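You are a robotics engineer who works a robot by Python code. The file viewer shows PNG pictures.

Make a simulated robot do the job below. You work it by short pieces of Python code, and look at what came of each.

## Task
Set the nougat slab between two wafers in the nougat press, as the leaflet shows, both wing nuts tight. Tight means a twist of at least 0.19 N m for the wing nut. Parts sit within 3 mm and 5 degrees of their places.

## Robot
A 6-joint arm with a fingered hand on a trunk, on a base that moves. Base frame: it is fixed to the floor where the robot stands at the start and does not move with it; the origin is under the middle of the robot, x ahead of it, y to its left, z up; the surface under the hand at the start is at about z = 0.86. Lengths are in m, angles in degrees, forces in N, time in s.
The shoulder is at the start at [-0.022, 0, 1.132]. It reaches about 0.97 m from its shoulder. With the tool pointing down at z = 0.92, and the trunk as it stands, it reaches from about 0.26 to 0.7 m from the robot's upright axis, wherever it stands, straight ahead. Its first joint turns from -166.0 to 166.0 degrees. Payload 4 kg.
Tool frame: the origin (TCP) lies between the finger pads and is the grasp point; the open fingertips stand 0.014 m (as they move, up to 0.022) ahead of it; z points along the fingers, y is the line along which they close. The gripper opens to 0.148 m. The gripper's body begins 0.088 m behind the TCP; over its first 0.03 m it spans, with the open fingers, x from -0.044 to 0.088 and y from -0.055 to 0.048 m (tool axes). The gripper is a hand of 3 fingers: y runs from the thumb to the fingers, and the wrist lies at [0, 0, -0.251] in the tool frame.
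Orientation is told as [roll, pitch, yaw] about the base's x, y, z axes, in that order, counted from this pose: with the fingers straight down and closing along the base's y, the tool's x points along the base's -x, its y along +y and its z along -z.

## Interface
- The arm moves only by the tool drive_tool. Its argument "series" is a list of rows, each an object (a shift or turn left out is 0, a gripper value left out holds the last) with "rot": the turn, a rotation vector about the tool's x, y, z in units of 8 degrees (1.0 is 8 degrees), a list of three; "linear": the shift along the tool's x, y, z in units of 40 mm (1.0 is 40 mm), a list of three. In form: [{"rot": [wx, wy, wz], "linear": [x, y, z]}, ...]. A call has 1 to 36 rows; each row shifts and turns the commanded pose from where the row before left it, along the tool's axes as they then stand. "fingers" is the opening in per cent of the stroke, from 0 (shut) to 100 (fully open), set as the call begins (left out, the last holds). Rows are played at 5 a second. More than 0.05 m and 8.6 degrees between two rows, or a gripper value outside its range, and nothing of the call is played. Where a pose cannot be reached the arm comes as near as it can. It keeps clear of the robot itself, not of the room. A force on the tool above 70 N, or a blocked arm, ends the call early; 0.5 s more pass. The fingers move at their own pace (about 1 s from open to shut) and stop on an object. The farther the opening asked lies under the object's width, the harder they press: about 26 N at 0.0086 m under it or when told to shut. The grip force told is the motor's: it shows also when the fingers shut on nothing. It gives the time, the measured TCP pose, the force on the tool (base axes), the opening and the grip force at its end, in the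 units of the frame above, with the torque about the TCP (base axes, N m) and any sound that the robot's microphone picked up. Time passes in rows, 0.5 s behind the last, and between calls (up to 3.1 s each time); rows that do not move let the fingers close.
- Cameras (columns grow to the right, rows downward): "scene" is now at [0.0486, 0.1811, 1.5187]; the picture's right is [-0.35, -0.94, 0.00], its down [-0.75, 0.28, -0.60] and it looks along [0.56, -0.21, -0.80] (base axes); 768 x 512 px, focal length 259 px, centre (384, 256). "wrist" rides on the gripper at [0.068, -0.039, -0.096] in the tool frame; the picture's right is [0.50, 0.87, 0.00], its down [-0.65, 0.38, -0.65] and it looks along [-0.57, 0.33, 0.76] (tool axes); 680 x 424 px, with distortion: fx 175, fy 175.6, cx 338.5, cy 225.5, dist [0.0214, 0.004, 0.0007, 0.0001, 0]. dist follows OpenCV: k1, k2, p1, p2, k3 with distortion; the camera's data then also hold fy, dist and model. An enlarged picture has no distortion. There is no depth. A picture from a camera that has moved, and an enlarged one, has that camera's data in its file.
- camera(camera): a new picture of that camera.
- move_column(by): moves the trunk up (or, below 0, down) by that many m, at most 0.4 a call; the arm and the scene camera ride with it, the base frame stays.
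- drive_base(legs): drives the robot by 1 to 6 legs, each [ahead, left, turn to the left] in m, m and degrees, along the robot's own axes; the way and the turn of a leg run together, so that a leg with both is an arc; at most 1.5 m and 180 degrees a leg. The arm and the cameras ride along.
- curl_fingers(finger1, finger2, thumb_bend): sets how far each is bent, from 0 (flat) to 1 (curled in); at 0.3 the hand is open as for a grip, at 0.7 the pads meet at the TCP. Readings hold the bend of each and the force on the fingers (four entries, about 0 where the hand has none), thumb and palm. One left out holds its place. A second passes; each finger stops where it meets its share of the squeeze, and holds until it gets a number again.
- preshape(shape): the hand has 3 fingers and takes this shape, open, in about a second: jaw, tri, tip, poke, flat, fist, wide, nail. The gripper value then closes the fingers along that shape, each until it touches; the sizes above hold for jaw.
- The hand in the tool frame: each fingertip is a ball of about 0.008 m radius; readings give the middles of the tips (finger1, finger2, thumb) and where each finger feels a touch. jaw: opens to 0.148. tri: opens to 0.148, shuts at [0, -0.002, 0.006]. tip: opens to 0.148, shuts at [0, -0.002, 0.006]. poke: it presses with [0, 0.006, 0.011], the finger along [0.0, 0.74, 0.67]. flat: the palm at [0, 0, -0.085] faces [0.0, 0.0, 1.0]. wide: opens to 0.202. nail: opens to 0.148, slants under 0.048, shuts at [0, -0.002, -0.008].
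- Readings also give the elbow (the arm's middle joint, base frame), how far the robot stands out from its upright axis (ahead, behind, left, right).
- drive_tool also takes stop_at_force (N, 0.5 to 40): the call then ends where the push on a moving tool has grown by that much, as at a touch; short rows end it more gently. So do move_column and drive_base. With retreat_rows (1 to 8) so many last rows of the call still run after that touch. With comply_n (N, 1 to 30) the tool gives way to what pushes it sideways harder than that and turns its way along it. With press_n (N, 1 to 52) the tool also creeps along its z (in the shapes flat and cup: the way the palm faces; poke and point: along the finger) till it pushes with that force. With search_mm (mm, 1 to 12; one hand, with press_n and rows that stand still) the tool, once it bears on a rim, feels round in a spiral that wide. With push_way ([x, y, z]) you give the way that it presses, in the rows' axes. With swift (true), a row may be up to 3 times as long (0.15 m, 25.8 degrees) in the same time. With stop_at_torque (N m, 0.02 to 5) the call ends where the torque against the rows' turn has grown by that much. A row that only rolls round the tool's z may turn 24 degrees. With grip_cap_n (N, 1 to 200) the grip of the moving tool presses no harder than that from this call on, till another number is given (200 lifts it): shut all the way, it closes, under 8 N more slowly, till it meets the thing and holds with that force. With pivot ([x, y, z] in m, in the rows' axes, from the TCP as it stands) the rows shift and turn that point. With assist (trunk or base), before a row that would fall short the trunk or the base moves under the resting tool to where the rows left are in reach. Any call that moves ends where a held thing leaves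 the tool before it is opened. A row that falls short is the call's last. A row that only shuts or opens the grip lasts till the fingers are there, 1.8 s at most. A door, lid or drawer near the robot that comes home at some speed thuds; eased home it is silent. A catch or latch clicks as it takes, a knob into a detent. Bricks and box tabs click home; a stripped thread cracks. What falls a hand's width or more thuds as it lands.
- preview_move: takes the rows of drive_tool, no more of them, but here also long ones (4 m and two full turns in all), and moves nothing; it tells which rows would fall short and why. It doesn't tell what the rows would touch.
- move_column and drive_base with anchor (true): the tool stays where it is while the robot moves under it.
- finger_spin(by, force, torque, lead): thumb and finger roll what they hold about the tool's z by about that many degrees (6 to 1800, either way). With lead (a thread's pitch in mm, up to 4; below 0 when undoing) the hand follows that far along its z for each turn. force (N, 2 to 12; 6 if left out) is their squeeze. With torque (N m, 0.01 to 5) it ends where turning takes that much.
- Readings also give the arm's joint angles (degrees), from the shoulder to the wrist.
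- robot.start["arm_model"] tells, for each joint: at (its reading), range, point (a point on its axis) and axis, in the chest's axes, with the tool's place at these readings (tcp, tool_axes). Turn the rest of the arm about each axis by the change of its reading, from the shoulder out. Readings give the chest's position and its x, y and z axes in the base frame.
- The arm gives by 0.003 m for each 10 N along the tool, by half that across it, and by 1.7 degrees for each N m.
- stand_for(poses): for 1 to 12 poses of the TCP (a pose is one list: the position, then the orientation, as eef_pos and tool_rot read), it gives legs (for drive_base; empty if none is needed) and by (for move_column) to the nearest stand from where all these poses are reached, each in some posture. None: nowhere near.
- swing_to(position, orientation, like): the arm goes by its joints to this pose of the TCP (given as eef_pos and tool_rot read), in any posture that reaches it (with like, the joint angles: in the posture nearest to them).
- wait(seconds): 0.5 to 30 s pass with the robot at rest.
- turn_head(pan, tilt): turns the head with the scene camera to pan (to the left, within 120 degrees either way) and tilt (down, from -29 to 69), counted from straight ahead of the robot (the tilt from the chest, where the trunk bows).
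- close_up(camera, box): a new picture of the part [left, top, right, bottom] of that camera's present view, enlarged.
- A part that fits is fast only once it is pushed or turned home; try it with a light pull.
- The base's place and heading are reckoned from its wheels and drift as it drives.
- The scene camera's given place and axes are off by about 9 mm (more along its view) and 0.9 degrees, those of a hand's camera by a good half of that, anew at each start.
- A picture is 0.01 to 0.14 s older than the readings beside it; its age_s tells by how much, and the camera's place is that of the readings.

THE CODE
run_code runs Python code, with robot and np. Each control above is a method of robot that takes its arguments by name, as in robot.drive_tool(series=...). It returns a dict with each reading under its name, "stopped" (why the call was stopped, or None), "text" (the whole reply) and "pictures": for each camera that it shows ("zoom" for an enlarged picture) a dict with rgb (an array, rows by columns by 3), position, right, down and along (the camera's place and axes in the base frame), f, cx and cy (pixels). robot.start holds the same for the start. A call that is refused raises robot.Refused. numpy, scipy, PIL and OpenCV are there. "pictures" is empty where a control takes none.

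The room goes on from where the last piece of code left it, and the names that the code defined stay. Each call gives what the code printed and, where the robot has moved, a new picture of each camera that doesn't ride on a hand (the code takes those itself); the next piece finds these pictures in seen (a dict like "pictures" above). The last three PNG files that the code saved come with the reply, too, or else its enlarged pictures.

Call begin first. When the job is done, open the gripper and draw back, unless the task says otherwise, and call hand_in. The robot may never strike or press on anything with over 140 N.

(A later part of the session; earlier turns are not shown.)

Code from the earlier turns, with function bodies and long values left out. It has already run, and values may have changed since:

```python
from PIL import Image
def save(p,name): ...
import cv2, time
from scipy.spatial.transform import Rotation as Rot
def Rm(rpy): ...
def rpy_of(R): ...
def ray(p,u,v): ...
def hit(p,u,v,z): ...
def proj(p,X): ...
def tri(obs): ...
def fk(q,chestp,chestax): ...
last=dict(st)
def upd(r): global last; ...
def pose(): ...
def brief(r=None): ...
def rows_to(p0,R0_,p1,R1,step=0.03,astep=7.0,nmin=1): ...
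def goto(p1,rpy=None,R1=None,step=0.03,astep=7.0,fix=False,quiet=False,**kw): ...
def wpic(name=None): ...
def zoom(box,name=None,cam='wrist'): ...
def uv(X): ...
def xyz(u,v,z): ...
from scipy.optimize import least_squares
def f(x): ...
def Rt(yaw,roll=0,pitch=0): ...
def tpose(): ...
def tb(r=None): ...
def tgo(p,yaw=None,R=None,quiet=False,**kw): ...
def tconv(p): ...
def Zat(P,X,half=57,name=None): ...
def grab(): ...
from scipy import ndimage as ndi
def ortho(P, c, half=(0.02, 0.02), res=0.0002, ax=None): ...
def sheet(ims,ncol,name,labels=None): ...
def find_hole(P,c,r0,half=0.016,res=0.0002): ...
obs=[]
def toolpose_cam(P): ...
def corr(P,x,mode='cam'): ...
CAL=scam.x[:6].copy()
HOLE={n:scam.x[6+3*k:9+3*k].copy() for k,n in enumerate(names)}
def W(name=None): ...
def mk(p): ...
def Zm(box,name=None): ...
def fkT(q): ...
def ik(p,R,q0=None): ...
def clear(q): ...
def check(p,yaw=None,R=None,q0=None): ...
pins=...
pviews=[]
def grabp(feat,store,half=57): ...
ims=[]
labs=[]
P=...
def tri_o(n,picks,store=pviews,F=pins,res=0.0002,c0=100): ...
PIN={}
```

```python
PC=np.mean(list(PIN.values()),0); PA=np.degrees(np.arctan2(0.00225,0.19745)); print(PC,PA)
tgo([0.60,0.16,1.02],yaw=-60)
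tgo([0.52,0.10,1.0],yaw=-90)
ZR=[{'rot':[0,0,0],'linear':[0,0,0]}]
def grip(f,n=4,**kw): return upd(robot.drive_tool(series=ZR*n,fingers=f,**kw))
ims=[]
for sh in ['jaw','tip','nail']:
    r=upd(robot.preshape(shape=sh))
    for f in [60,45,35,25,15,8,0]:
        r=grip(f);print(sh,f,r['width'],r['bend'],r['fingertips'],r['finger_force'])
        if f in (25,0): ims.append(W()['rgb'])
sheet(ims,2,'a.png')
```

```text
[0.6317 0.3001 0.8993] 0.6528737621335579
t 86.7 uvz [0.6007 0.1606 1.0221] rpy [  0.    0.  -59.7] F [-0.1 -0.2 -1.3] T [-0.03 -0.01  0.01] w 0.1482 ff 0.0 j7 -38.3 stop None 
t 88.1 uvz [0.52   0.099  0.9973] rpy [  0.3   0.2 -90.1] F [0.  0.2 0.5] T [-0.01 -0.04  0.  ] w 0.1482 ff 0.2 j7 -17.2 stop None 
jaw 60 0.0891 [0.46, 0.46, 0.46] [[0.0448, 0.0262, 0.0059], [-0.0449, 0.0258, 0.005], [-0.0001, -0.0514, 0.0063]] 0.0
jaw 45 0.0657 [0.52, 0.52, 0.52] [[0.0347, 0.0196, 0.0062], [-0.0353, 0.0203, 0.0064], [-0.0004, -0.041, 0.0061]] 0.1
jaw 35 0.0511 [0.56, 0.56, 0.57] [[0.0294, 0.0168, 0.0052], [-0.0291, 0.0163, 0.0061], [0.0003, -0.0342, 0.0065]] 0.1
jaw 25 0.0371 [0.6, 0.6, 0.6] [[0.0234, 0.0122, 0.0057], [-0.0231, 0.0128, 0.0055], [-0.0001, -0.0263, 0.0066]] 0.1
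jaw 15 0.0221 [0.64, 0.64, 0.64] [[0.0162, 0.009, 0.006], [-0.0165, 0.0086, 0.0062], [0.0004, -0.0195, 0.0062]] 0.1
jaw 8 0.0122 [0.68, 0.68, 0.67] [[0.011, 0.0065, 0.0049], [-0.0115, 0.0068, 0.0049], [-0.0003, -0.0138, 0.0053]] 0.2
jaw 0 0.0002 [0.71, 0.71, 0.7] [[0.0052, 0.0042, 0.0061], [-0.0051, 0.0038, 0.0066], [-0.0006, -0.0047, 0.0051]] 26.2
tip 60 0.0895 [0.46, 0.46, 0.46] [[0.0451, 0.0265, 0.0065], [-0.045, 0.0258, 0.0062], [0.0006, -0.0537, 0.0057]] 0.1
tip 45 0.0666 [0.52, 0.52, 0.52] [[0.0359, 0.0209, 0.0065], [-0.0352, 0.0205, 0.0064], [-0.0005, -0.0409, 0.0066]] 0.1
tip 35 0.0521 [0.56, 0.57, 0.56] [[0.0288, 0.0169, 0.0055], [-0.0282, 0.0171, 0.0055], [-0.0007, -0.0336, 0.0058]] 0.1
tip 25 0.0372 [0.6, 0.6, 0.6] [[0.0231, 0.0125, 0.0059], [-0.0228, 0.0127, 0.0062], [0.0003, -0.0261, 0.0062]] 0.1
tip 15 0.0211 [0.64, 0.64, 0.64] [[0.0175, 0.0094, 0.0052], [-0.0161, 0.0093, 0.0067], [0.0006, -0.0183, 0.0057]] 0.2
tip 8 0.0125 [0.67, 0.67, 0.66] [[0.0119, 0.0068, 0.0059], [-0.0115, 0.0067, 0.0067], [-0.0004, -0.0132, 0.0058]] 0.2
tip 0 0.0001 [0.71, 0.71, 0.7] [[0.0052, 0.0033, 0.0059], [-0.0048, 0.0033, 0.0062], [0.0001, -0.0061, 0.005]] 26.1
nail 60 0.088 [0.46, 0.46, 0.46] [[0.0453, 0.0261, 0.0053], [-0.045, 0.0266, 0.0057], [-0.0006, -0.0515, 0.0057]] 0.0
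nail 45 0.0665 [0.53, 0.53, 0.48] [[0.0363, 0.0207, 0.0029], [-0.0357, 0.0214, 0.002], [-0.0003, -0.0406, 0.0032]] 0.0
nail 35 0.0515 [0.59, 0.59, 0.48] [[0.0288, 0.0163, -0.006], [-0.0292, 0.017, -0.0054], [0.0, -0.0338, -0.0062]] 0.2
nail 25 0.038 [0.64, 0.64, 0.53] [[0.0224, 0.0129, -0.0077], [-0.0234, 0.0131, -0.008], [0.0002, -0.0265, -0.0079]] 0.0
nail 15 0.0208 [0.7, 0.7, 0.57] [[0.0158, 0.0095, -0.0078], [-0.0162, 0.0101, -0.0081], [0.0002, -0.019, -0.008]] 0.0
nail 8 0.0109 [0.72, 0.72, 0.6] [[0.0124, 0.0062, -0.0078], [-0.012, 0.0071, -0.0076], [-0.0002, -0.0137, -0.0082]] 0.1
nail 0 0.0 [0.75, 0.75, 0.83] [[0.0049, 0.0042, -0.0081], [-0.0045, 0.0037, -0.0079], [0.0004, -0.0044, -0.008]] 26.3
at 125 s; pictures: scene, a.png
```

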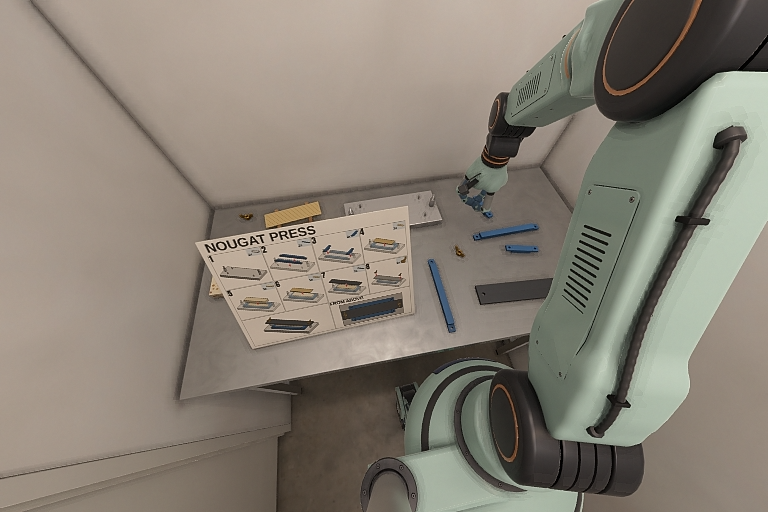

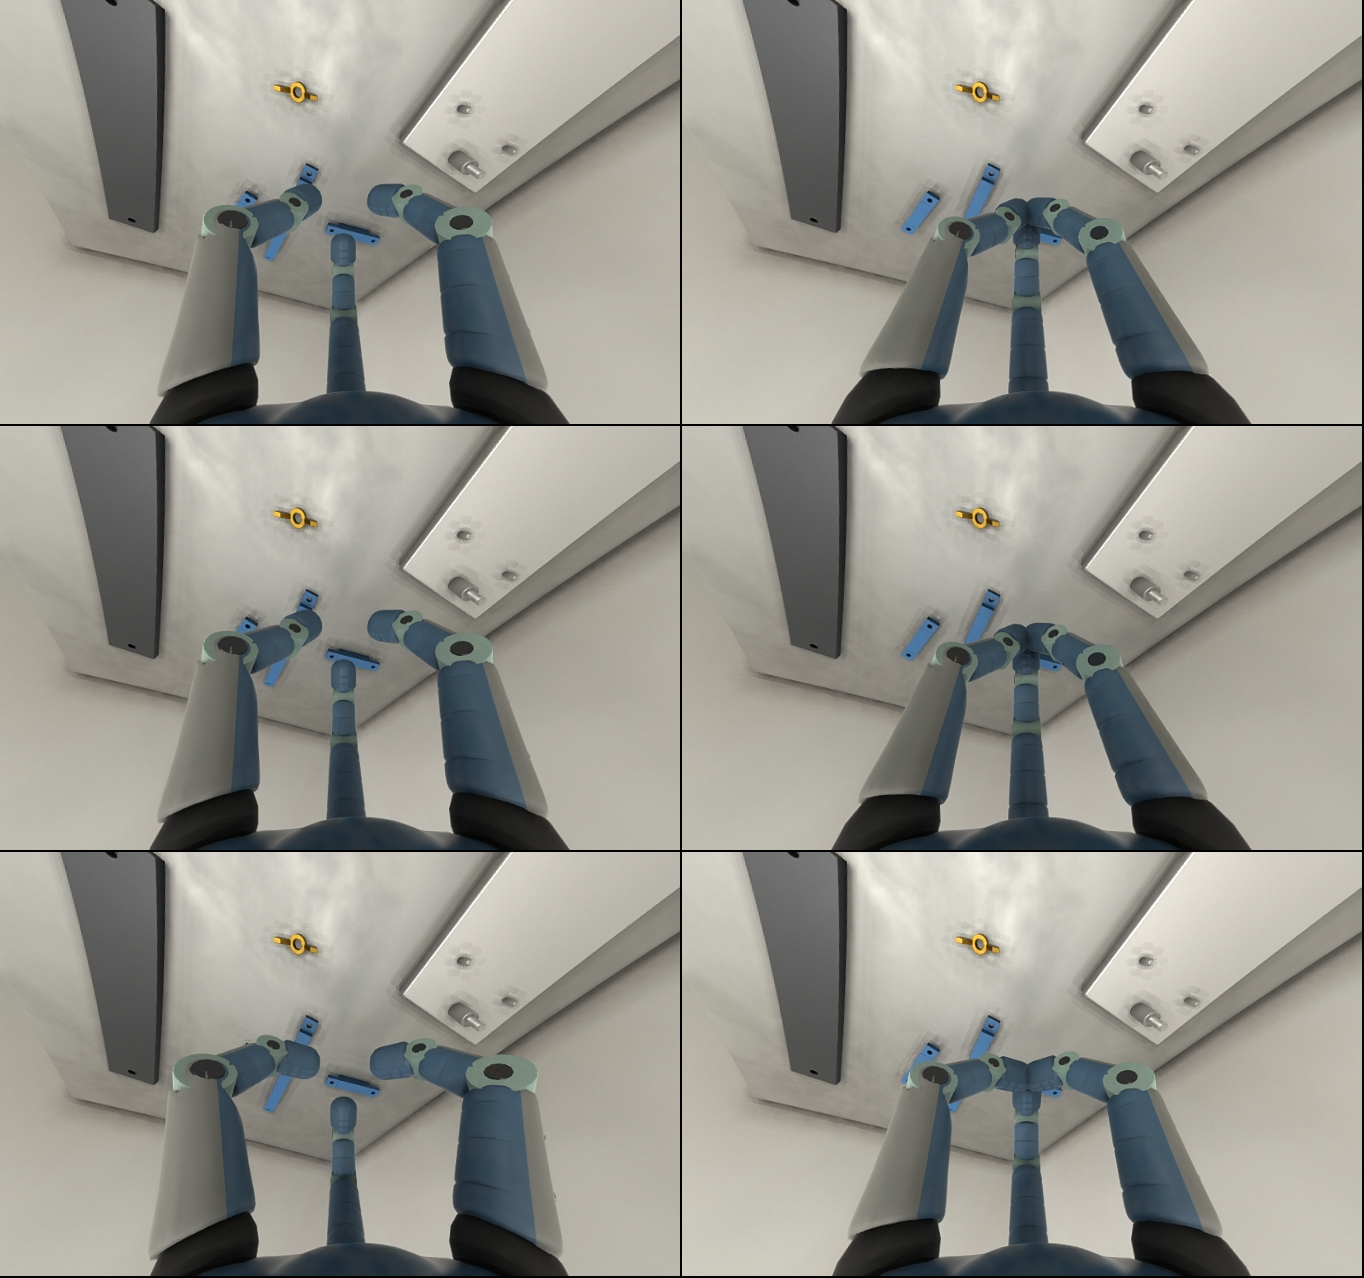

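```python
upd(robot.preshape(shape='jaw'));grip(30)
tgo([0.53,0.13,0.93],yaw=-90)
tgo([0.53,0.13,0.89],yaw=-90)
def down(d,step=0.002,F=3,**kw):
    n=int(np.ceil(abs(d)/step-1e-9));p,R=tpose();R=CR if 'CR' in globals() else R
    v=R.T@np.array([0,0,-d/n])/0.04
    return upd(robot.drive_tool(series=[{'rot':[0,0,0],'linear':list(map(float,v))}]*n,stop_at_force=F,**kw))
r=down(0.022,0.001,2.5);tb();print(r['text'])
r=upd(robot.wait(seconds=1));tb()
P=W('a.png');print(P['cp'],rpy_of(P['cR']))
```

```text
t 130.2 uvz [0.5293 0.1297 0.9315] rpy [ -0.2   0.1 -90. ] F [-0.3  0.4 -0.6] T [ 0.02 -0.   -0.01] w 0.0439 ff 0.1 j7 -13.1 stop None 
t 131.0 uvz [0.5308 0.1298 0.8899] rpy [ -0.2   0.1 -90. ] F [ 0.8 -0.2  0.2] T [-0.01  0.03  0.01] w 0.0439 ff 0.1 j7 -13.4 stop None 
t 134.7 uvz [0.5312 0.1304 0.8751] rpy [ -0.1   0.1 -90. ] F [ 1.   0.  -0.3] T [ 0.01 -0.02 -0.05] w 0.0451 ff 0.1 j7 -13.4 stop stopped in row 16: the force on the tool changed by as much as was asked; the commanded pose now lies on the row's line, as far along as the tool got 
time_s: 134.7
eef_pos: [0.5346, -0.1157, 0.8751]
tool_rot: [-0.1, 0.1, -116.0]
ft_force: [0.9, -0.4, -0.3]
torque: [0.0, -0.02, -0.05]
width: 0.0451
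finger_force: 0.1
shape: jaw
bend: [0.58, 0.58, 0.58]
finger forces: [0.1, 0.2, 0.1, 0.0, 0.0, 0.0]
fingertips: [[0.0263, 0.0147, 0.0057], [-0.0256, 0.0146, 0.0048], [-0.0001, -0.0304, 0.0063]]
joint angles: [11.2, 40.8, 0.0, 104.5, 1.8, 30.6, -13.4]
elbow: [0.3706, 0.0148, 1.4045]
joints allow a turn about the tool's z of: [180.0, -160.0]
trunk travel left (down, up): [-0.313, 0.003]
robot x, y, heading: [0.1468, 0.1891, -26.7]
stands out: [0.537, 0.26, 0.344, 0.26]
chest position: [0.1123, 0.2047, 1.1688]
chest axes: [[0.8915, -0.4469, -0.0743], [0.4481, 0.894, 0.0], [0.0665, -0.0333, 0.9972]]
head pan, tilt: [-10.1, 59.9]
stopped in row 16: the force on the tool changed by as much as was asked; the commanded pose now lies on the row's line, as far along as the tool got
t 135.7 uvz [0.5312 0.1304 0.8752] rpy [ -0.1   0.1 -90. ] F [-0.  -0.1  0. ] T [0.04 0.02 0.  ] w 0.0452 ff 0.1 j7 -13.4 stop None 
[0.5314 0.1304 0.8753] [ -0.0523   0.0994 -89.9161]
at 136 s; pictures: scene, a.png
```

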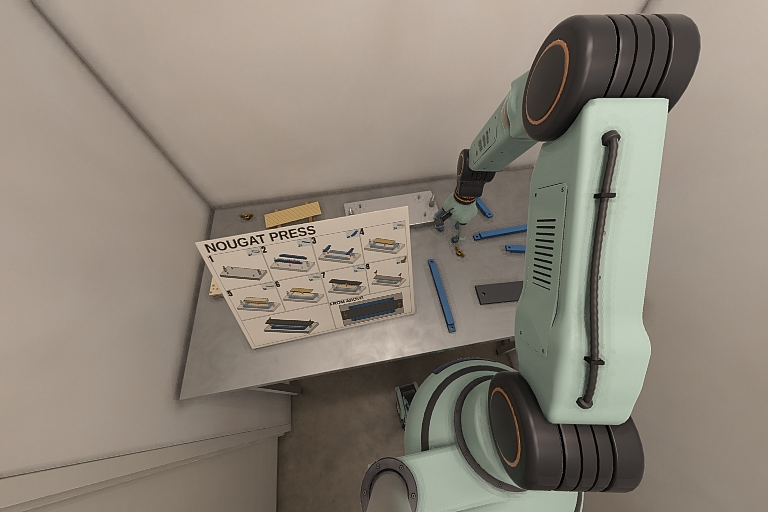

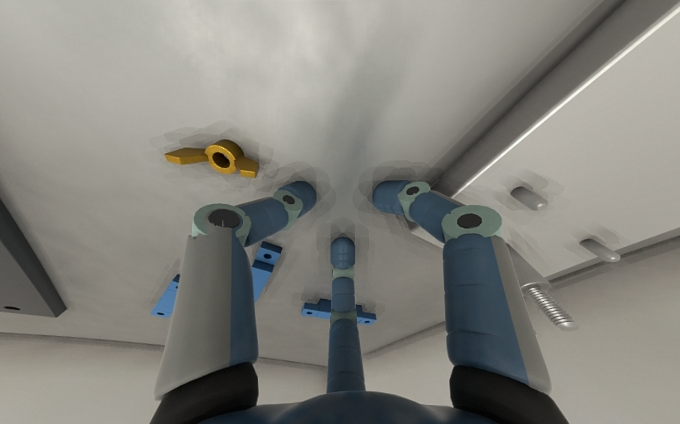

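```python
CAL[5]+=0.0012
for d in (PIN,HOLE):
    for k in d: d[k][2]-=0.0012
PC[2]-=0.0012
tgo([0.53,0.13,0.93],yaw=-90)
upd(robot.wait(seconds=0.6))
P=W(); Z=Zm([260,150,430,270])
im=Z['rgb'].copy()
def circ3(im,Z,X,r,col=(255,255,0),n=None):
    if n is None: n=(X-Z['position'])/np.linalg.norm(X-Z['position'])
    n=np.array(n,float);a=np.cross(n,[0.3,0.5,0.1]);a/=np.linalg.norm(a);b=np.cross(n,a)
    t=np.linspace(0,2*np.pi,60)[:,None];px=proj(Z,X+r*(np.cos(t)*a+np.sin(t)*b))-0.5
    cv2.polylines(im,[(px*16).astype(np.int32)],True,col,1,cv2.LINE_AA,4)
r0=0.0304
for t in [(0.866*r0,0.5*r0,0.006),(-0.866*r0,0.5*r0,0.006),(0,-r0,0.006)]: circ3(im,Z,Z['cp']+Z['cR']@np.array(t),0.008)
Image.fromarray(im).save('a.png')
for k in (21,22,24):
    i,n,Zk,C,*_=obs[k]; HOLE[n]=hit(corr(Zk,CAL),*proj(Zk,C)[0],0.8688); print(n,HOLE[n])
print(np.linalg.norm(HOLE['L2a']-HOLE['L2b']),np.linalg.norm(HOLE['L1a']-HOLE['L1b']))
```

```text
t 136.6 uvz [0.528  0.1325 0.9296] rpy [  0.   -0.4 -90.1] F [-0.4 -0.8 -0.3] T [ 0.   -0.03 -0.05] w 0.0452 ff 0.1 j7 -12.2 stop None 
L1a [0.4358 0.2204 0.8688]
L1b [0.2391 0.2232 0.8688]
L2b [ 0.4974 -0.14    0.8688]
0.19741115671683854 0.19668596259924012
at 137 s; pictures: scene, a.png
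```

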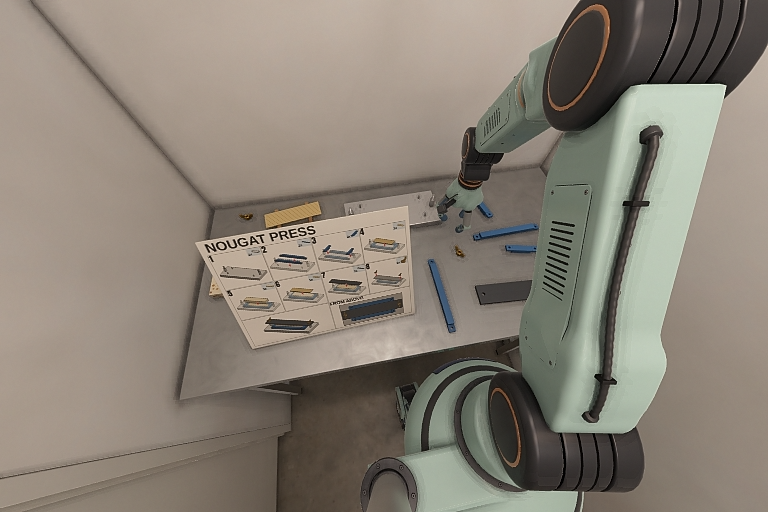

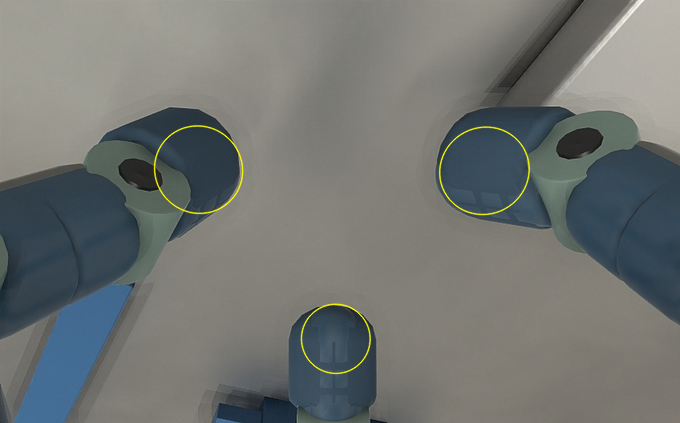

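```python
def seg(a,b,step=0.002):
    a=np.array(a,float);b=np.array(b,float);n=max(2,int(np.linalg.norm(b-a)/step))
    t=(np.arange(n)+0.5)/n;t=0.08+0.84*t if np.linalg.norm(b-a)<0.03 else t
    return np.c_[a+t[:,None]*(b-a),np.tile((b-a)/np.linalg.norm(b-a),(n,1))]
def ring(c,r,n=24,a0=0,a1=360):
    t=np.radians(np.linspace(a0,a1,n,endpoint=False));z=0*t
    return np.c_[c[0]+r*np.cos(t),c[1]+r*np.sin(t),c[2]+z,-np.sin(t),np.cos(t),z]
def gradimg(Z):
    if '_g' not in Z:
        f=ndi.gaussian_filter(Z['rgb'].astype(np.float32),(0.8,0.8,0));Z['_g']=(ndi.sobel(f,1)/8,ndi.sobel(f,0)/8)
    return Z['_g']
def fit(Zs,E,p,R,dof=(1,1,1,1,1,1),wins=(0.003,0.0015,0.0007,0.0005),vis=None,thr=1.5,prior=None):
    p=np.array(p,float);R=R.copy();dof=np.array(dof,bool)
    for w in wins:
        M=[]
        X=E[:,:3]@R.T+p;D=E[:,3:]@R.T
        for Z in Zs:
            gx,gy=gradimg(Z);dep=(X-Z['position'])@Z['along'];a=proj(Z,X);b=proj(Z,X+D*0.0005)
            t=b-a;t/=np.linalg.norm(t,axis=1)[:,None];nn=np.c_[-t[:,1],t[:,0]];H,Wd=gx.shape[:2]
            ok=(dep>0.01)&(a[:,0]>6)&(a[:,0]<Wd-6)&(a[:,1]>6)&(a[:,1]<H-6)
            if vis is not None: ok&=vis(Z,X)
            idx=np.where(ok)[0]
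            if len(idx)==0: continue
            s=np.linspace(-1,1,61)[None,:]*np.maximum(w*Z['f']/dep[idx],2.0)[:,None]
            xs=a[idx,0,None]+nn[idx,0,None]*s-0.5;ys=a[idx,1,None]+nn[idx,1,None]*s-0.5
            g=np.sqrt(sum((ndi.map_coordinates(gx[...,c],[ys,xs],order=1)*nn[idx,0,None]+ndi.map_coordinates(gy[...,c],[ys,xs],order=1)*nn[idx,1,None])**2 for c in range(3)))
            j=(g*(1-0.4*np.linspace(-1,1,61)**2)).argmax(1);k=np.arange(len(idx))
            for _ in range(4):
                j=np.where(g[k,np.minimum(j+1,60)]>g[k,j],np.minimum(j+1,60),np.where(g[k,np.maximum(j-1,0)]>g[k,j],np.maximum(j-1,0),j))
            good=(g[k,j]>thr)&(j>0)&(j<60)
            M.append((Z,idx[good],(a[idx]+nn[idx]*s[k,j][:,None])[good],nn[idx][good],dep[idx][good]))
        def un(x):
            y=np.zeros(6);y[dof]=x;return p+y[:3]/1000,Rot.from_rotvec(y[3:]/100).as_matrix()@R
        def f(x):
            pp,RR=un(x);out=[((proj(Z,E[i,:3]@RR.T+pp)-q)*n).sum(1)*d/Z['f']*1000 for Z,i,q,n,d in M if len(i)]
            if prior is not None: out.append(prior(pp,RR))
            return np.concatenate(out)
        s=least_squares(f,np.zeros(dof.sum()),loss='cauchy',f_scale=max(0.15,w*150));p,R=un(s.x)
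    return p,R,(len(s.fun),round(float(np.median(np.abs(s.fun))),3),round(float(np.mean(np.abs(s.fun)<0.25)),2))
def draw(Z,E,p,R,col=(255,255,0),im=None):
    im=Z['rgb'].copy() if im is None else im;X=E[:,:3]@R.T+p;ok=(X-Z['position'])@Z['along']>0.01
    for u,v in proj(Z,X[ok])-0.5:
        if -5<u<2000 and -5<v<2000: cv2.circle(im,(int(u*16),int(v*16)),12,col,-1,cv2.LINE_AA,4)
    return im
def Rz(a): return Rot.from_euler('z',a,degrees=True).as_matrix()
def eul(R): return Rot.from_matrix(R).as_euler('xyz',degrees=True).round(2)
# long bar: x along, origin bottom centre; +x is the end near the camera
hl=0.09875;hw=0.009
EL=np.vstack([ring((hl,0,0.008),0.0036),seg((hl+hw,-hw,0.008),(hl+hw,hw,0.008),0.001),seg((hl-hw,hw,0.008),(hl+hw,hw,0.008),0.001),
  seg((hl-hw,-hw,0.016),(hl-hw,hw,0.016),0.001),seg((0.045,hw,0.016),(hl-hw,hw,0.016)),seg((0.045,-hw,0),(hl+hw,-hw,0)),
  seg((-hl+hw,hw,0.016),(-0.05,hw,0.016)),seg((-hl,-hw,0),(-0.05,-hw,0)),seg((-hl-hw,-hw,0.008),(-hl-hw,hw,0.008),0.001)])
ZT=0.8608
c=(HOLE['L2a']+HOLE['L2b'])/2;c[2]=ZT;d=HOLE['L2a']-HOLE['L2b'];ang=np.degrees(np.arctan2(d[1],d[0]))
yaw=ang-180
grip(35)
tp=c+Rt(yaw)@np.array([0,0.0057,0]);print(c,ang,tp)
tgo([tp[0],tp[1],0.93],yaw=yaw);tgo([tp[0],tp[1],0.905],yaw=yaw);upd(robot.wait(seconds=0.6))
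def barshots(c,R,xs=(0.088,-0.08),half=70):
    P=W();return P,[Zat(P,c+R@np.array([x,0,0.008]),half if x>0 else 57) for x in xs]
P,Zs=barshots(c,Rz(ang))
p1,R1,q=fit(Zs,EL,c,Rz(ang),dof=(1,1,0,0,0,1));print(p1,eul(R1),q)
p2,R2,q=fit(Zs,EL,p1,R1,wins=(0.0007,0.0005));print(p2,eul(R2),q)
sheet([draw(Z,EL,p2,R2) for Z in Zs]+[P['rgb']],2,'a.png')
print(P['cp'],rpy_of(P['cR']))
```

```text
[ 0.496  -0.0413  0.8608] 90.84956757286633 [ 0.5017 -0.0412  0.8608]
t 140.2 uvz [ 0.5013 -0.0424  0.9292] rpy [  0.1   0.2 -89.2] F [-0.2 -0.3  0.1] T [-0.    0.01  0.01] w 0.0515 ff 0.0 j7 -34.5 stop None 
t 140.8 uvz [ 0.5023 -0.0416  0.9058] rpy [  0.    0.2 -89.2] F [0.5 0.  0.4] T [-0.03  0.05  0.03] w 0.0515 ff 0.2 j7 -34.4 stop None 
[ 0.4965 -0.0424  0.8608] [ 0.    0.   90.85] (113, 0.096, 0.81)
[ 0.4973 -0.0418  0.8577] [-0.39 -1.08 91.09] (139, 0.056, 0.91)
[ 0.5035 -0.0416  0.9046] [  0.1696   0.1305 -89.3222]
at 141 s; pictures: scene, a.png
```

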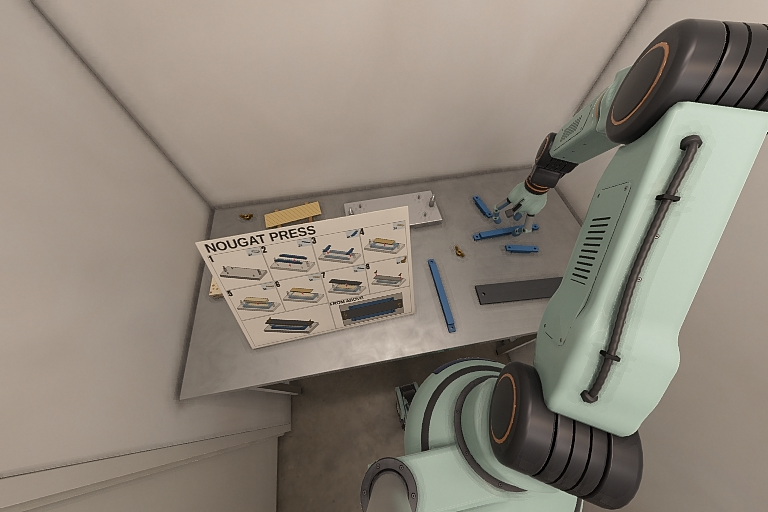

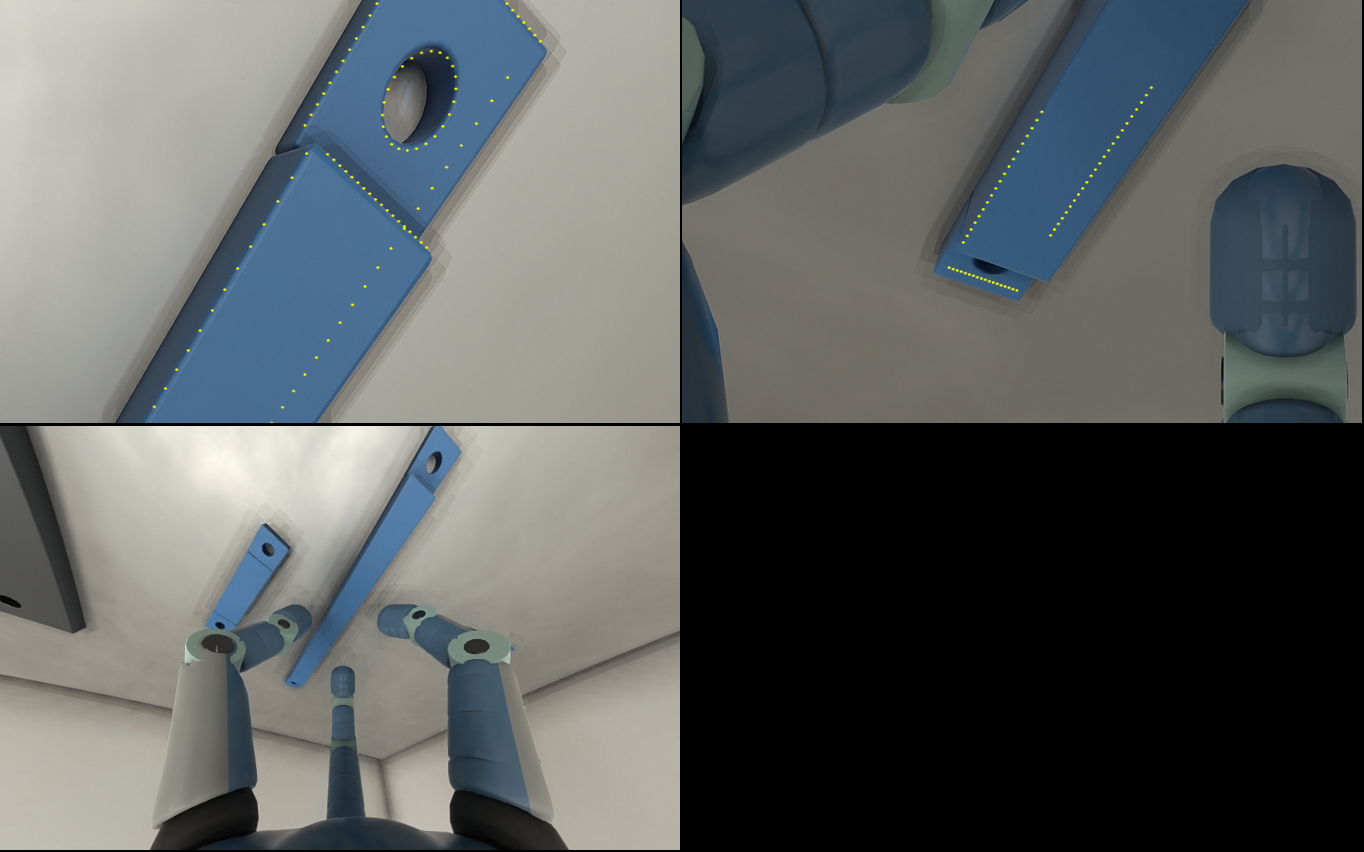

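```python
def mkEL(hw=0.009,h=0.016,t=0.008):
    return np.vstack([ring((hl,0,t),0.0036),seg((hl+hw,-hw,t),(hl+hw,hw,t),0.001),seg((hl-hw+0.005,-hw,t),(hl+hw,-hw,t),0.001),
  seg((0.04,-hw,h),(hl-hw,-hw,h)),seg((0.04,hw,0),(hl+hw,hw,0)),
  seg((-hl+hw,-hw,h),(-0.03,-hw,h)),seg((-hl-hw,hw,0),(-0.05,hw,0)),seg((-hl-hw,-hw,t),(-hl-hw,hw,t),0.001),seg((-hl+hw,-hw,h),(-hl+hw,-hw+0.006,h),0.001)])
EL=mkEL()
p1,R1,q=fit(Zs,EL,c,Rz(ang),dof=(1,1,0,0,0,1));print(p1,eul(R1),q)
p2,R2,q=fit(Zs,EL,p1,R1,wins=(0.001,0.0007,0.0005));print(p2,eul(R2),q)
sheet([draw(Z,EL,p2,R2) for Z in Zs],2,'a.png')
```

```text
[ 0.4959 -0.0421  0.8608] [ 0.    0.   90.65] (103, 0.179, 0.54)
[ 0.497  -0.0412  0.8587] [-2.62  0.89 90.59] (151, 0.052, 0.95)
at 141 s; pictures: a.png
```

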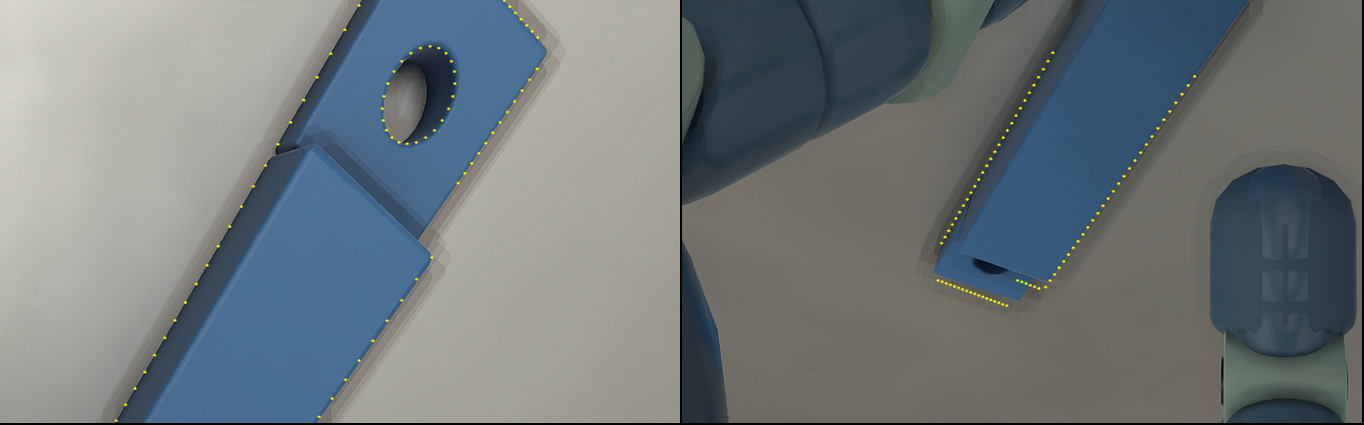

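```python
CH='blue'
def gradimg(Z):
    key='_g'+CH
    if key not in Z:
        f=Z['rgb'].astype(np.float32)
        if CH=='blue': f=np.repeat((f[...,2]-f[...,0])[...,None],3,2)/1.7
        elif CH=='yellow': f=np.repeat((f[...,0]-f[...,2])[...,None],3,2)/1.7
        f=ndi.gaussian_filter(f,(0.8,0.8,0));Z[key]=(ndi.sobel(f,1)/8,ndi.sobel(f,0)/8)
    return Z[key]
for hw_,h_,t_ in [(0.009,0.016,0.008),(0.009,0.016,0.0078),(0.009,0.016,0.0075),(0.0088,0.016,0.008),(0.009,0.0155,0.0078),(0.009,0.015,0.0075)]:
    E=mkEL(hw_,h_,t_)
    p1,R1,q=fit(Zs,E,c,Rz(ang),dof=(1,1,1,0,0,1));p2,R2,q2=fit(Zs,E,p1,R1,wins=(0.001,0.0007,0.0005));print(hw_,h_,t_,p1,eul(R1),q,p2,eul(R2),q2)
p1,R1,q=fit(Zs,EL,c,Rz(ang),dof=(1,1,1,0,0,1))
sheet([draw(Z,EL,p1,R1) for Z in Zs],2,'a.png')
```

```text
0.009 0.016 0.008 [ 0.4968 -0.0415  0.8584] [ 0.    0.   90.87] (151, 0.14, 0.7) [ 0.4972 -0.041   0.8575] [-1.69  0.7  90.64] (152, 0.037, 0.98)
0.009 0.016 0.0078 [ 0.4968 -0.0415  0.8586] [ 0.    0.   90.86] (149, 0.13, 0.65) [ 0.4971 -0.0411  0.8579] [-1.86  0.6  90.65] (150, 0.038, 0.97)
0.009 0.016 0.0075 [ 0.4968 -0.0415  0.8589] [ 0.    0.   90.84] (148, 0.108, 0.74) [ 0.4971 -0.0412  0.8583] [-2.22  0.49 90.67] (149, 0.036, 0.97)
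0.0088 0.016 0.008 [ 0.4967 -0.0415  0.8586] [ 0.   0.  90.8] (149, 0.043, 0.98) [ 0.4968 -0.0414  0.8584] [-0.37  0.15 90.76] (148, 0.028, 0.99)
0.009 0.0155 0.0078 [ 0.4968 -0.0415  0.8586] [ 0.    0.   90.85] (151, 0.1, 0.87) [ 0.4971 -0.0411  0.8579] [-1.17  0.61 90.66] (151, 0.033, 1.0)
0.009 0.015 0.0075 [ 0.4968 -0.0415  0.8589] [ 0.    0.   90.83] (151, 0.083, 1.0) [ 0.497  -0.0411  0.8583] [-0.6   0.54 90.68] (151, 0.034, 1.0)
at 141 s; pictures: a.png
```

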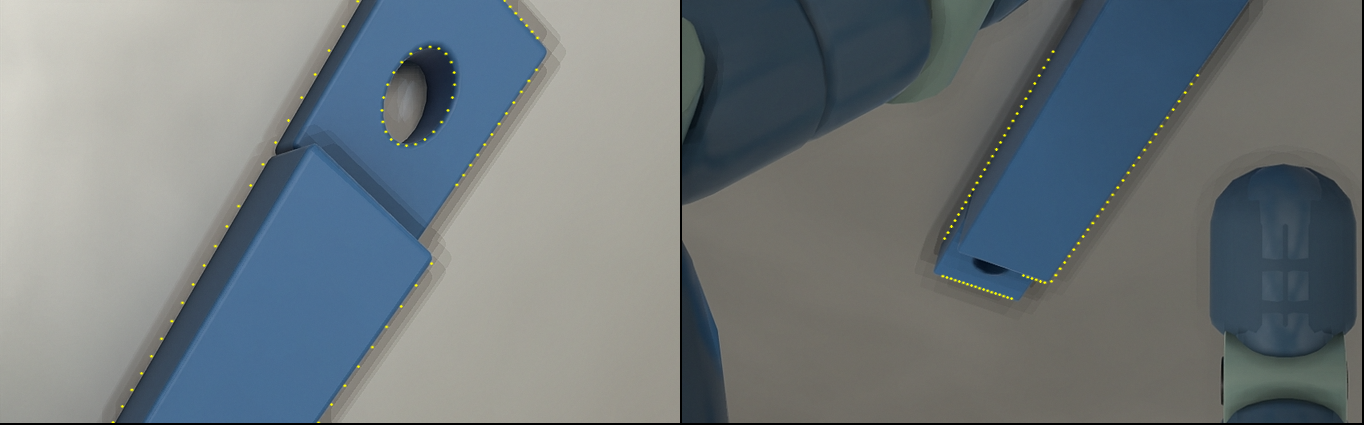

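```python
EL=mkEL(0.0088,0.016,0.008)
def rel(d=(0,0,0),rv=(0,0,0),step=0.01,astep=5,nmin=1,hold=0,quiet=False,**kw):
    # d, rv (deg) in table axes
    p,R=tpose();R1=Rot.from_rotvec(np.radians(rv)).as_matrix()@R
    rows=rows_to(p,R,p+np.array(d,float),R1,step,astep,nmin)+ZR*hold
    r=upd(robot.drive_tool(series=rows,**kw))
    if not quiet: tb(r)
    return r
rel((-0.001,0,-0.017),step=0.006)
r=rel((0,0,-0.0115),step=0.002,stop_at_force=3)
P=W('a.png')
r=grip(0,6,grip_cap_n=15);print(r['text'])
P=W('b.png')
```

```text
t 142.3 uvz [ 0.5009 -0.0402  0.8882] rpy [  0.    0.2 -89.2] F [-0.1  0.6  0. ] T [ 0.02 -0.   -0.01] w 0.0515 ff 0.1 j7 -34.6 stop None 
t 143.8 uvz [ 0.5018 -0.0423  0.8777] rpy [  0.1   0.2 -89.2] F [-0.5 -0.3  0.2] T [ 0.03 -0.03 -0.03] w 0.0515 ff 0.1 j7 -34.6 stop None 
time_s: 146.2
eef_pos: [0.434, -0.2575, 0.8776]
tool_rot: [0.1, 0.2, -115.2]
ft_force: [-0.2, 0.1, -0.1]
mean force: [0.04, -0.17, 0.29]
torque: [0.03, 0.01, -0.04]
width: 0.0207
finger_force: 15.2
shape: jaw
bend: [0.7, 0.7, 0.64]
finger forces: [7.5, 9.4, 0.0, 0.1, 15.3, 0.1]
fingertips: [[0.0083, 0.0096, 0.0017], [-0.0063, 0.0095, 0.0029], [0.0001, -0.0209, 0.0061]]
touch: [[0.0059, 0.004, 0.0057], [-0.0053, 0.0036, 0.005], [-0.0004, -0.0157, 0.0058]]
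joint angles: [30.2, 44.6, 0.0, 96.2, 4.0, 35.5, -34.7]
elbow: [0.3104, -0.0603, 1.3878]
joints allow a turn about the tool's z of: [200.0, -130.0]
trunk travel left (down, up): [-0.313, 0.003]
robot x, y, heading: [0.1468, 0.1891, -26.7]
stands out: [0.516, 0.26, 0.344, 0.328]
chest position: [0.1123, 0.2046, 1.1688]
chest axes: [[0.8915, -0.4469, -0.0744], [0.4481, 0.894, 0.0], [0.0665, -0.0334, 0.9972]]
head pan, tilt: [-10.1, 59.9]
at 146 s; pictures: scene, a.png, b.png
```

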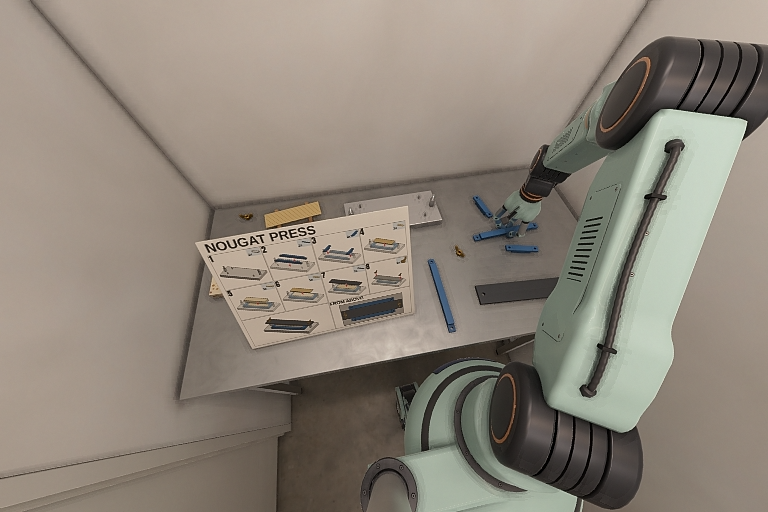

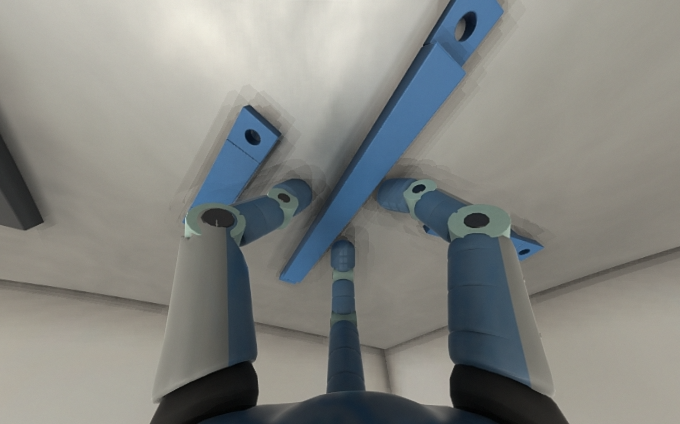

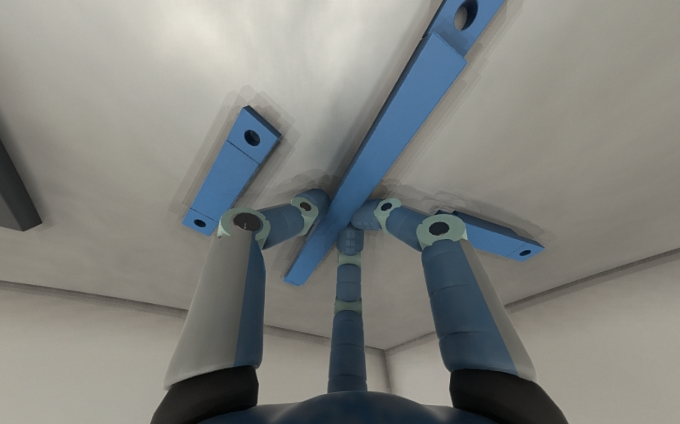

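```python
def inhand(P,p,R): return P['cR'].T@(p-P['cp']),P['cR'].T@R
def world(P,ph,Rh): return P['cp']+P['cR']@ph,P['cR']@Rh
def measure_bar(ph,Rh,E,name='a.png',xs=(0.088,-0.08),wins=(0.004,0.002,0.001,0.0007,0.0005)):
    P=W();p,R=world(P,ph,Rh)
    Zs=[Zat(P,p+R@np.array([x,0,0.008]),90 if x>0 else 57) for x in xs]
    p,R,q=fit(Zs,E,p,R,dof=(1,1,1,0,0,1),wins=wins[:2])
    p,R,q=fit(Zs,E,p,R,wins=wins[1:]);ph,Rh=inhand(P,p,R)
    print('world',p,eul(R),q,'hand',ph,eul(Rh@np.diag([1,-1,-1])))
    if name: sheet([draw(Z,E,p,R) for Z in Zs],2,name)
    return P,Zs,p,R,ph,Rh
ph=np.array([0,-0.004,0.017]);Rh=np.diag([1.,-1,-1])
P,Zs,p,R,ph,Rh=measure_bar(ph,Rh,EL,'a.png')
rel((0,0,0.03),step=0.006,hold=2)
P,Zs,p,R,ph,Rh=measure_bar(ph,Rh,EL,'b.png');print(last['fingertips'],last['mean force'])
```

```text
world [ 0.4997 -0.0422  0.8554] [-4.01  1.68 91.5 ] (134, 0.154, 0.68) hand [-0.0007 -0.0025  0.0204] [-3.88 -1.82 -0.83]
t 147.9 uvz [ 0.5021 -0.0418  0.9072] rpy [  0.1   0.2 -89.2] F [ 0.2 -0.  -1.9] T [ 0.02 -0.   -0.02] w 0.0204 ff 14.9 j7 -34.5 stop None 
world [ 0.4979 -0.0424  0.8871] [-3.6  0.7 90.3] (76, 0.212, 0.58) hand [-0.002  -0.0038  0.02  ] [-3.43 -0.84  0.4 ]
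[[0.0083, 0.0096, 0.0017], [-0.0037, 0.0089, 0.0022], [-0.0004, -0.0186, 0.0056]] [-0.38, 0.19, -0.28]
at 148 s; pictures: scene, a.png, b.png
```

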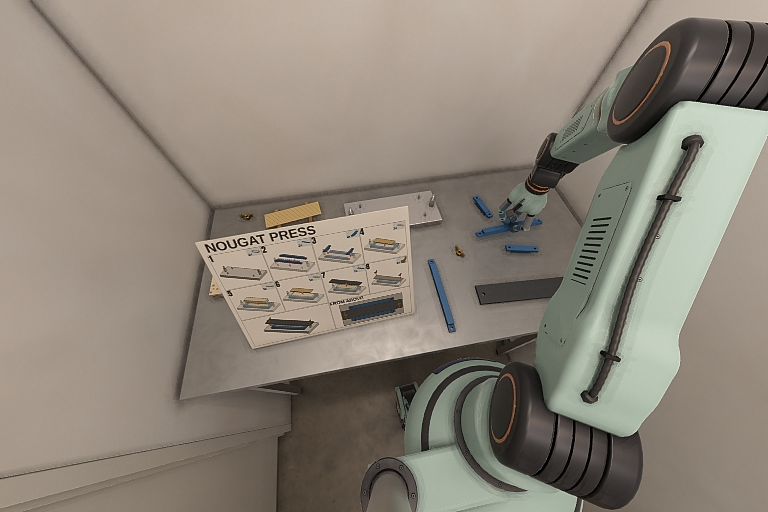

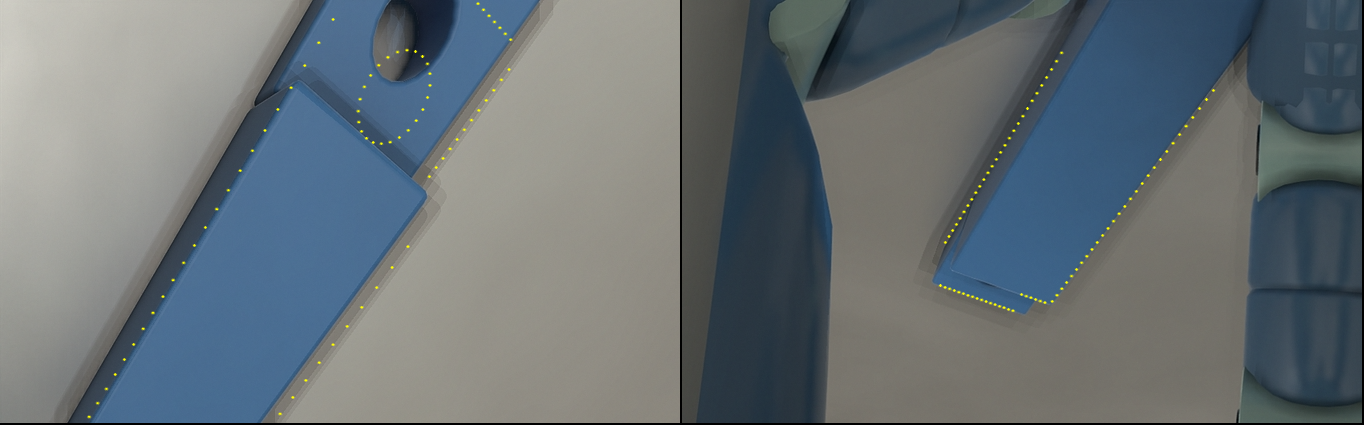

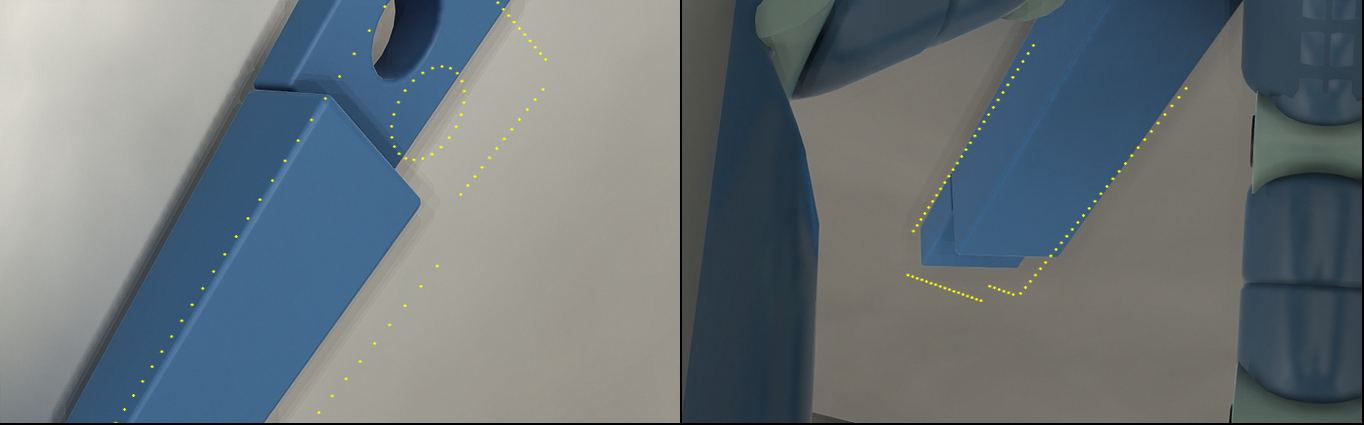

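```python
P=W('a.png')
rel((0,0,-0.02),step=0.005)
r=rel((0,0,-0.0105),step=0.0015,stop_at_force=4,hold=0)
print(last['fingertips'])
r=grip(35,5)
rel((0,0,0.022),step=0.008,hold=2)
P=W('b.png')
p0=np.array([0.499,-0.0415,0.859]);ph,Rh=inhand(P,p0,Rz(90.8))
P,Zs,p,R,ph,Rh=measure_bar(ph,Rh,EL,'c.png')
```

```text
t 149.2 uvz [ 0.5019 -0.0418  0.8855] rpy [  0.    0.2 -89.2] F [-0.3 -0.5 -0.9] T [-0.01  0.    0.02] w 0.0201 ff 15.4 j7 -34.6 stop None 
t 150.7 uvz [ 0.5014 -0.0424  0.8839] rpy [  0.1   0.2 -89.2] F [-0.8  0.2 -0.4] T [ 0.01 -0.03 -0.02] w 0.0201 ff 15.0 j7 -34.7 stop stopped in row 5: the force on the tool changed by as much as was asked; the commanded pose now lies on the row's line, as far along as the tool got 
[[0.0077, 0.0089, 0.0013], [-0.0044, 0.0082, 0.0019], [0.0009, -0.0198, 0.0061]]
t 153.7 uvz [ 0.501  -0.0428  0.9051] rpy [  0.1   0.2 -89.2] F [ 0.1  0.6 -0.1] T [ 0.    0.   -0.02] w 0.0519 ff 0.1 j7 -34.5 stop None 
world [ 0.4975 -0.0393  0.8569] [-0.93  2.19 91.17] (139, 0.186, 0.7) hand [ 0.0031 -0.0044  0.0483] [-0.89 -2.32 -0.58]
at 154 s; pictures: scene, a.png, b.png, c.png
```

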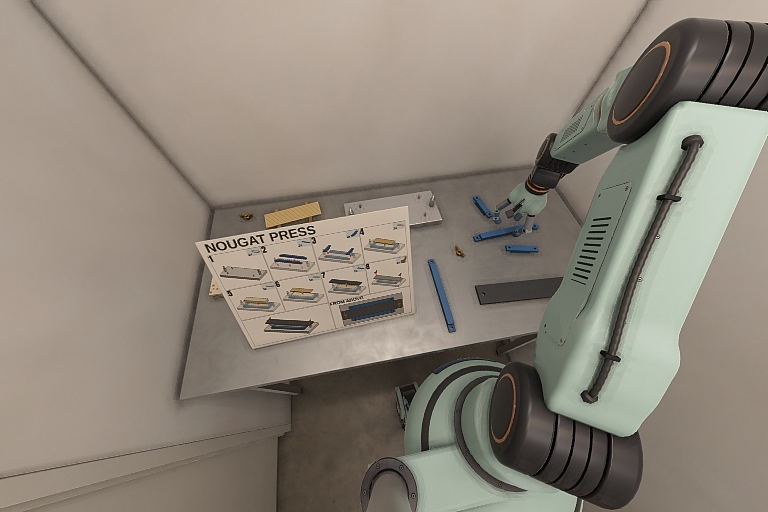

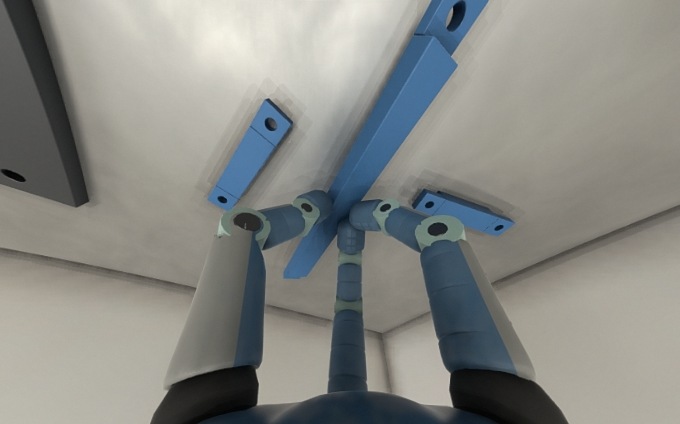

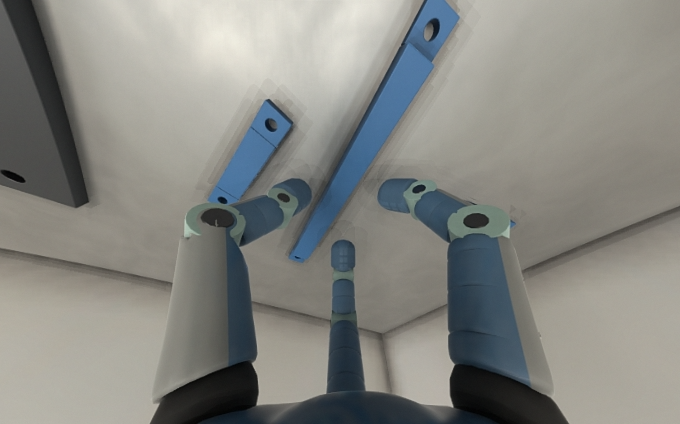

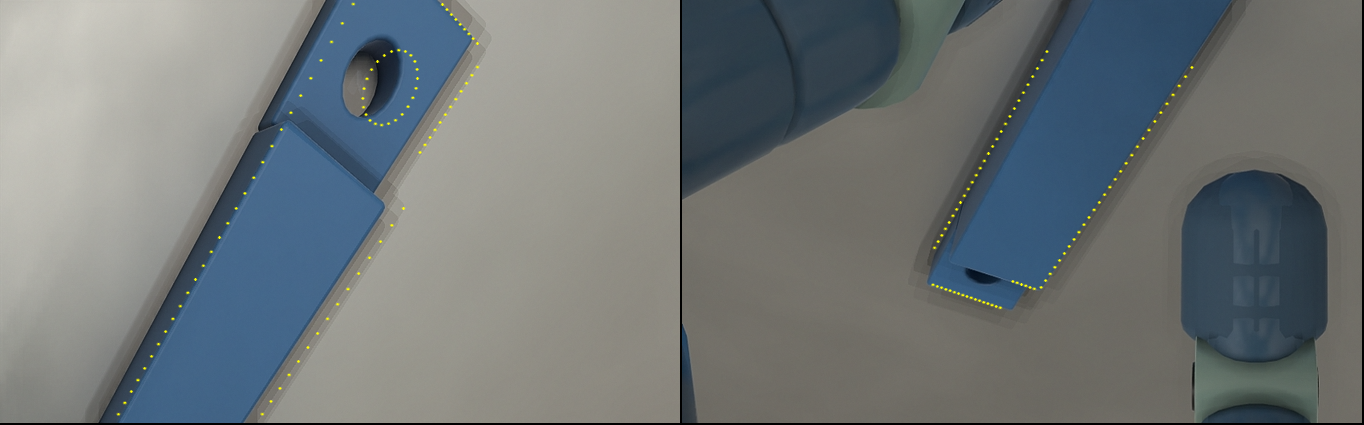

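```python
def measure_bar(ph,Rh,E,name='a.png',xs=(0.088,-0.08),w0=(0.008,0.006,0.004,0.003),dof=(1,1,1,1,1,1),halves=(90,57)):
    P=W();p,R=world(P,ph,Rh)
    Zs=[Zat(P,p+R@np.array([x,0,0.008]),h) for x,h in zip(xs,halves)]
    p,R,q=fit(Zs,E,p,R,dof=(1,1,0,0,0,1),wins=w0)
    p,R,q=fit(Zs,E,p,R,dof=dof,wins=(0.003,0.002,0.001,0.0007,0.0005));ph,Rh=inhand(P,p,R)
    print('world',p,eul(R),q,'hand',ph,eul(Rh@np.diag([1,-1,-1])))
    if name: sheet([draw(Z,E,p,R) for Z in Zs],2,name)
    return P,Zs,p,R,ph,Rh
ph,Rh=inhand(P,p0,Rz(90.8))
P,Zs,p,R,ph,Rh=measure_bar(ph,Rh,EL,'c.png')
print(P['cp'],rpy_of(P['cR']))
```

```text
world [ 0.4996 -0.0375  0.8546] [-13.2    4.57  91.85] (129, 0.053, 0.8) hand [ 0.0049 -0.0024  0.0507] [-13.15  -4.71  -1.27]
[ 0.502  -0.0425  0.9052] [  0.0405   0.1383 -89.4101]
at 154 s; pictures: c.png
```

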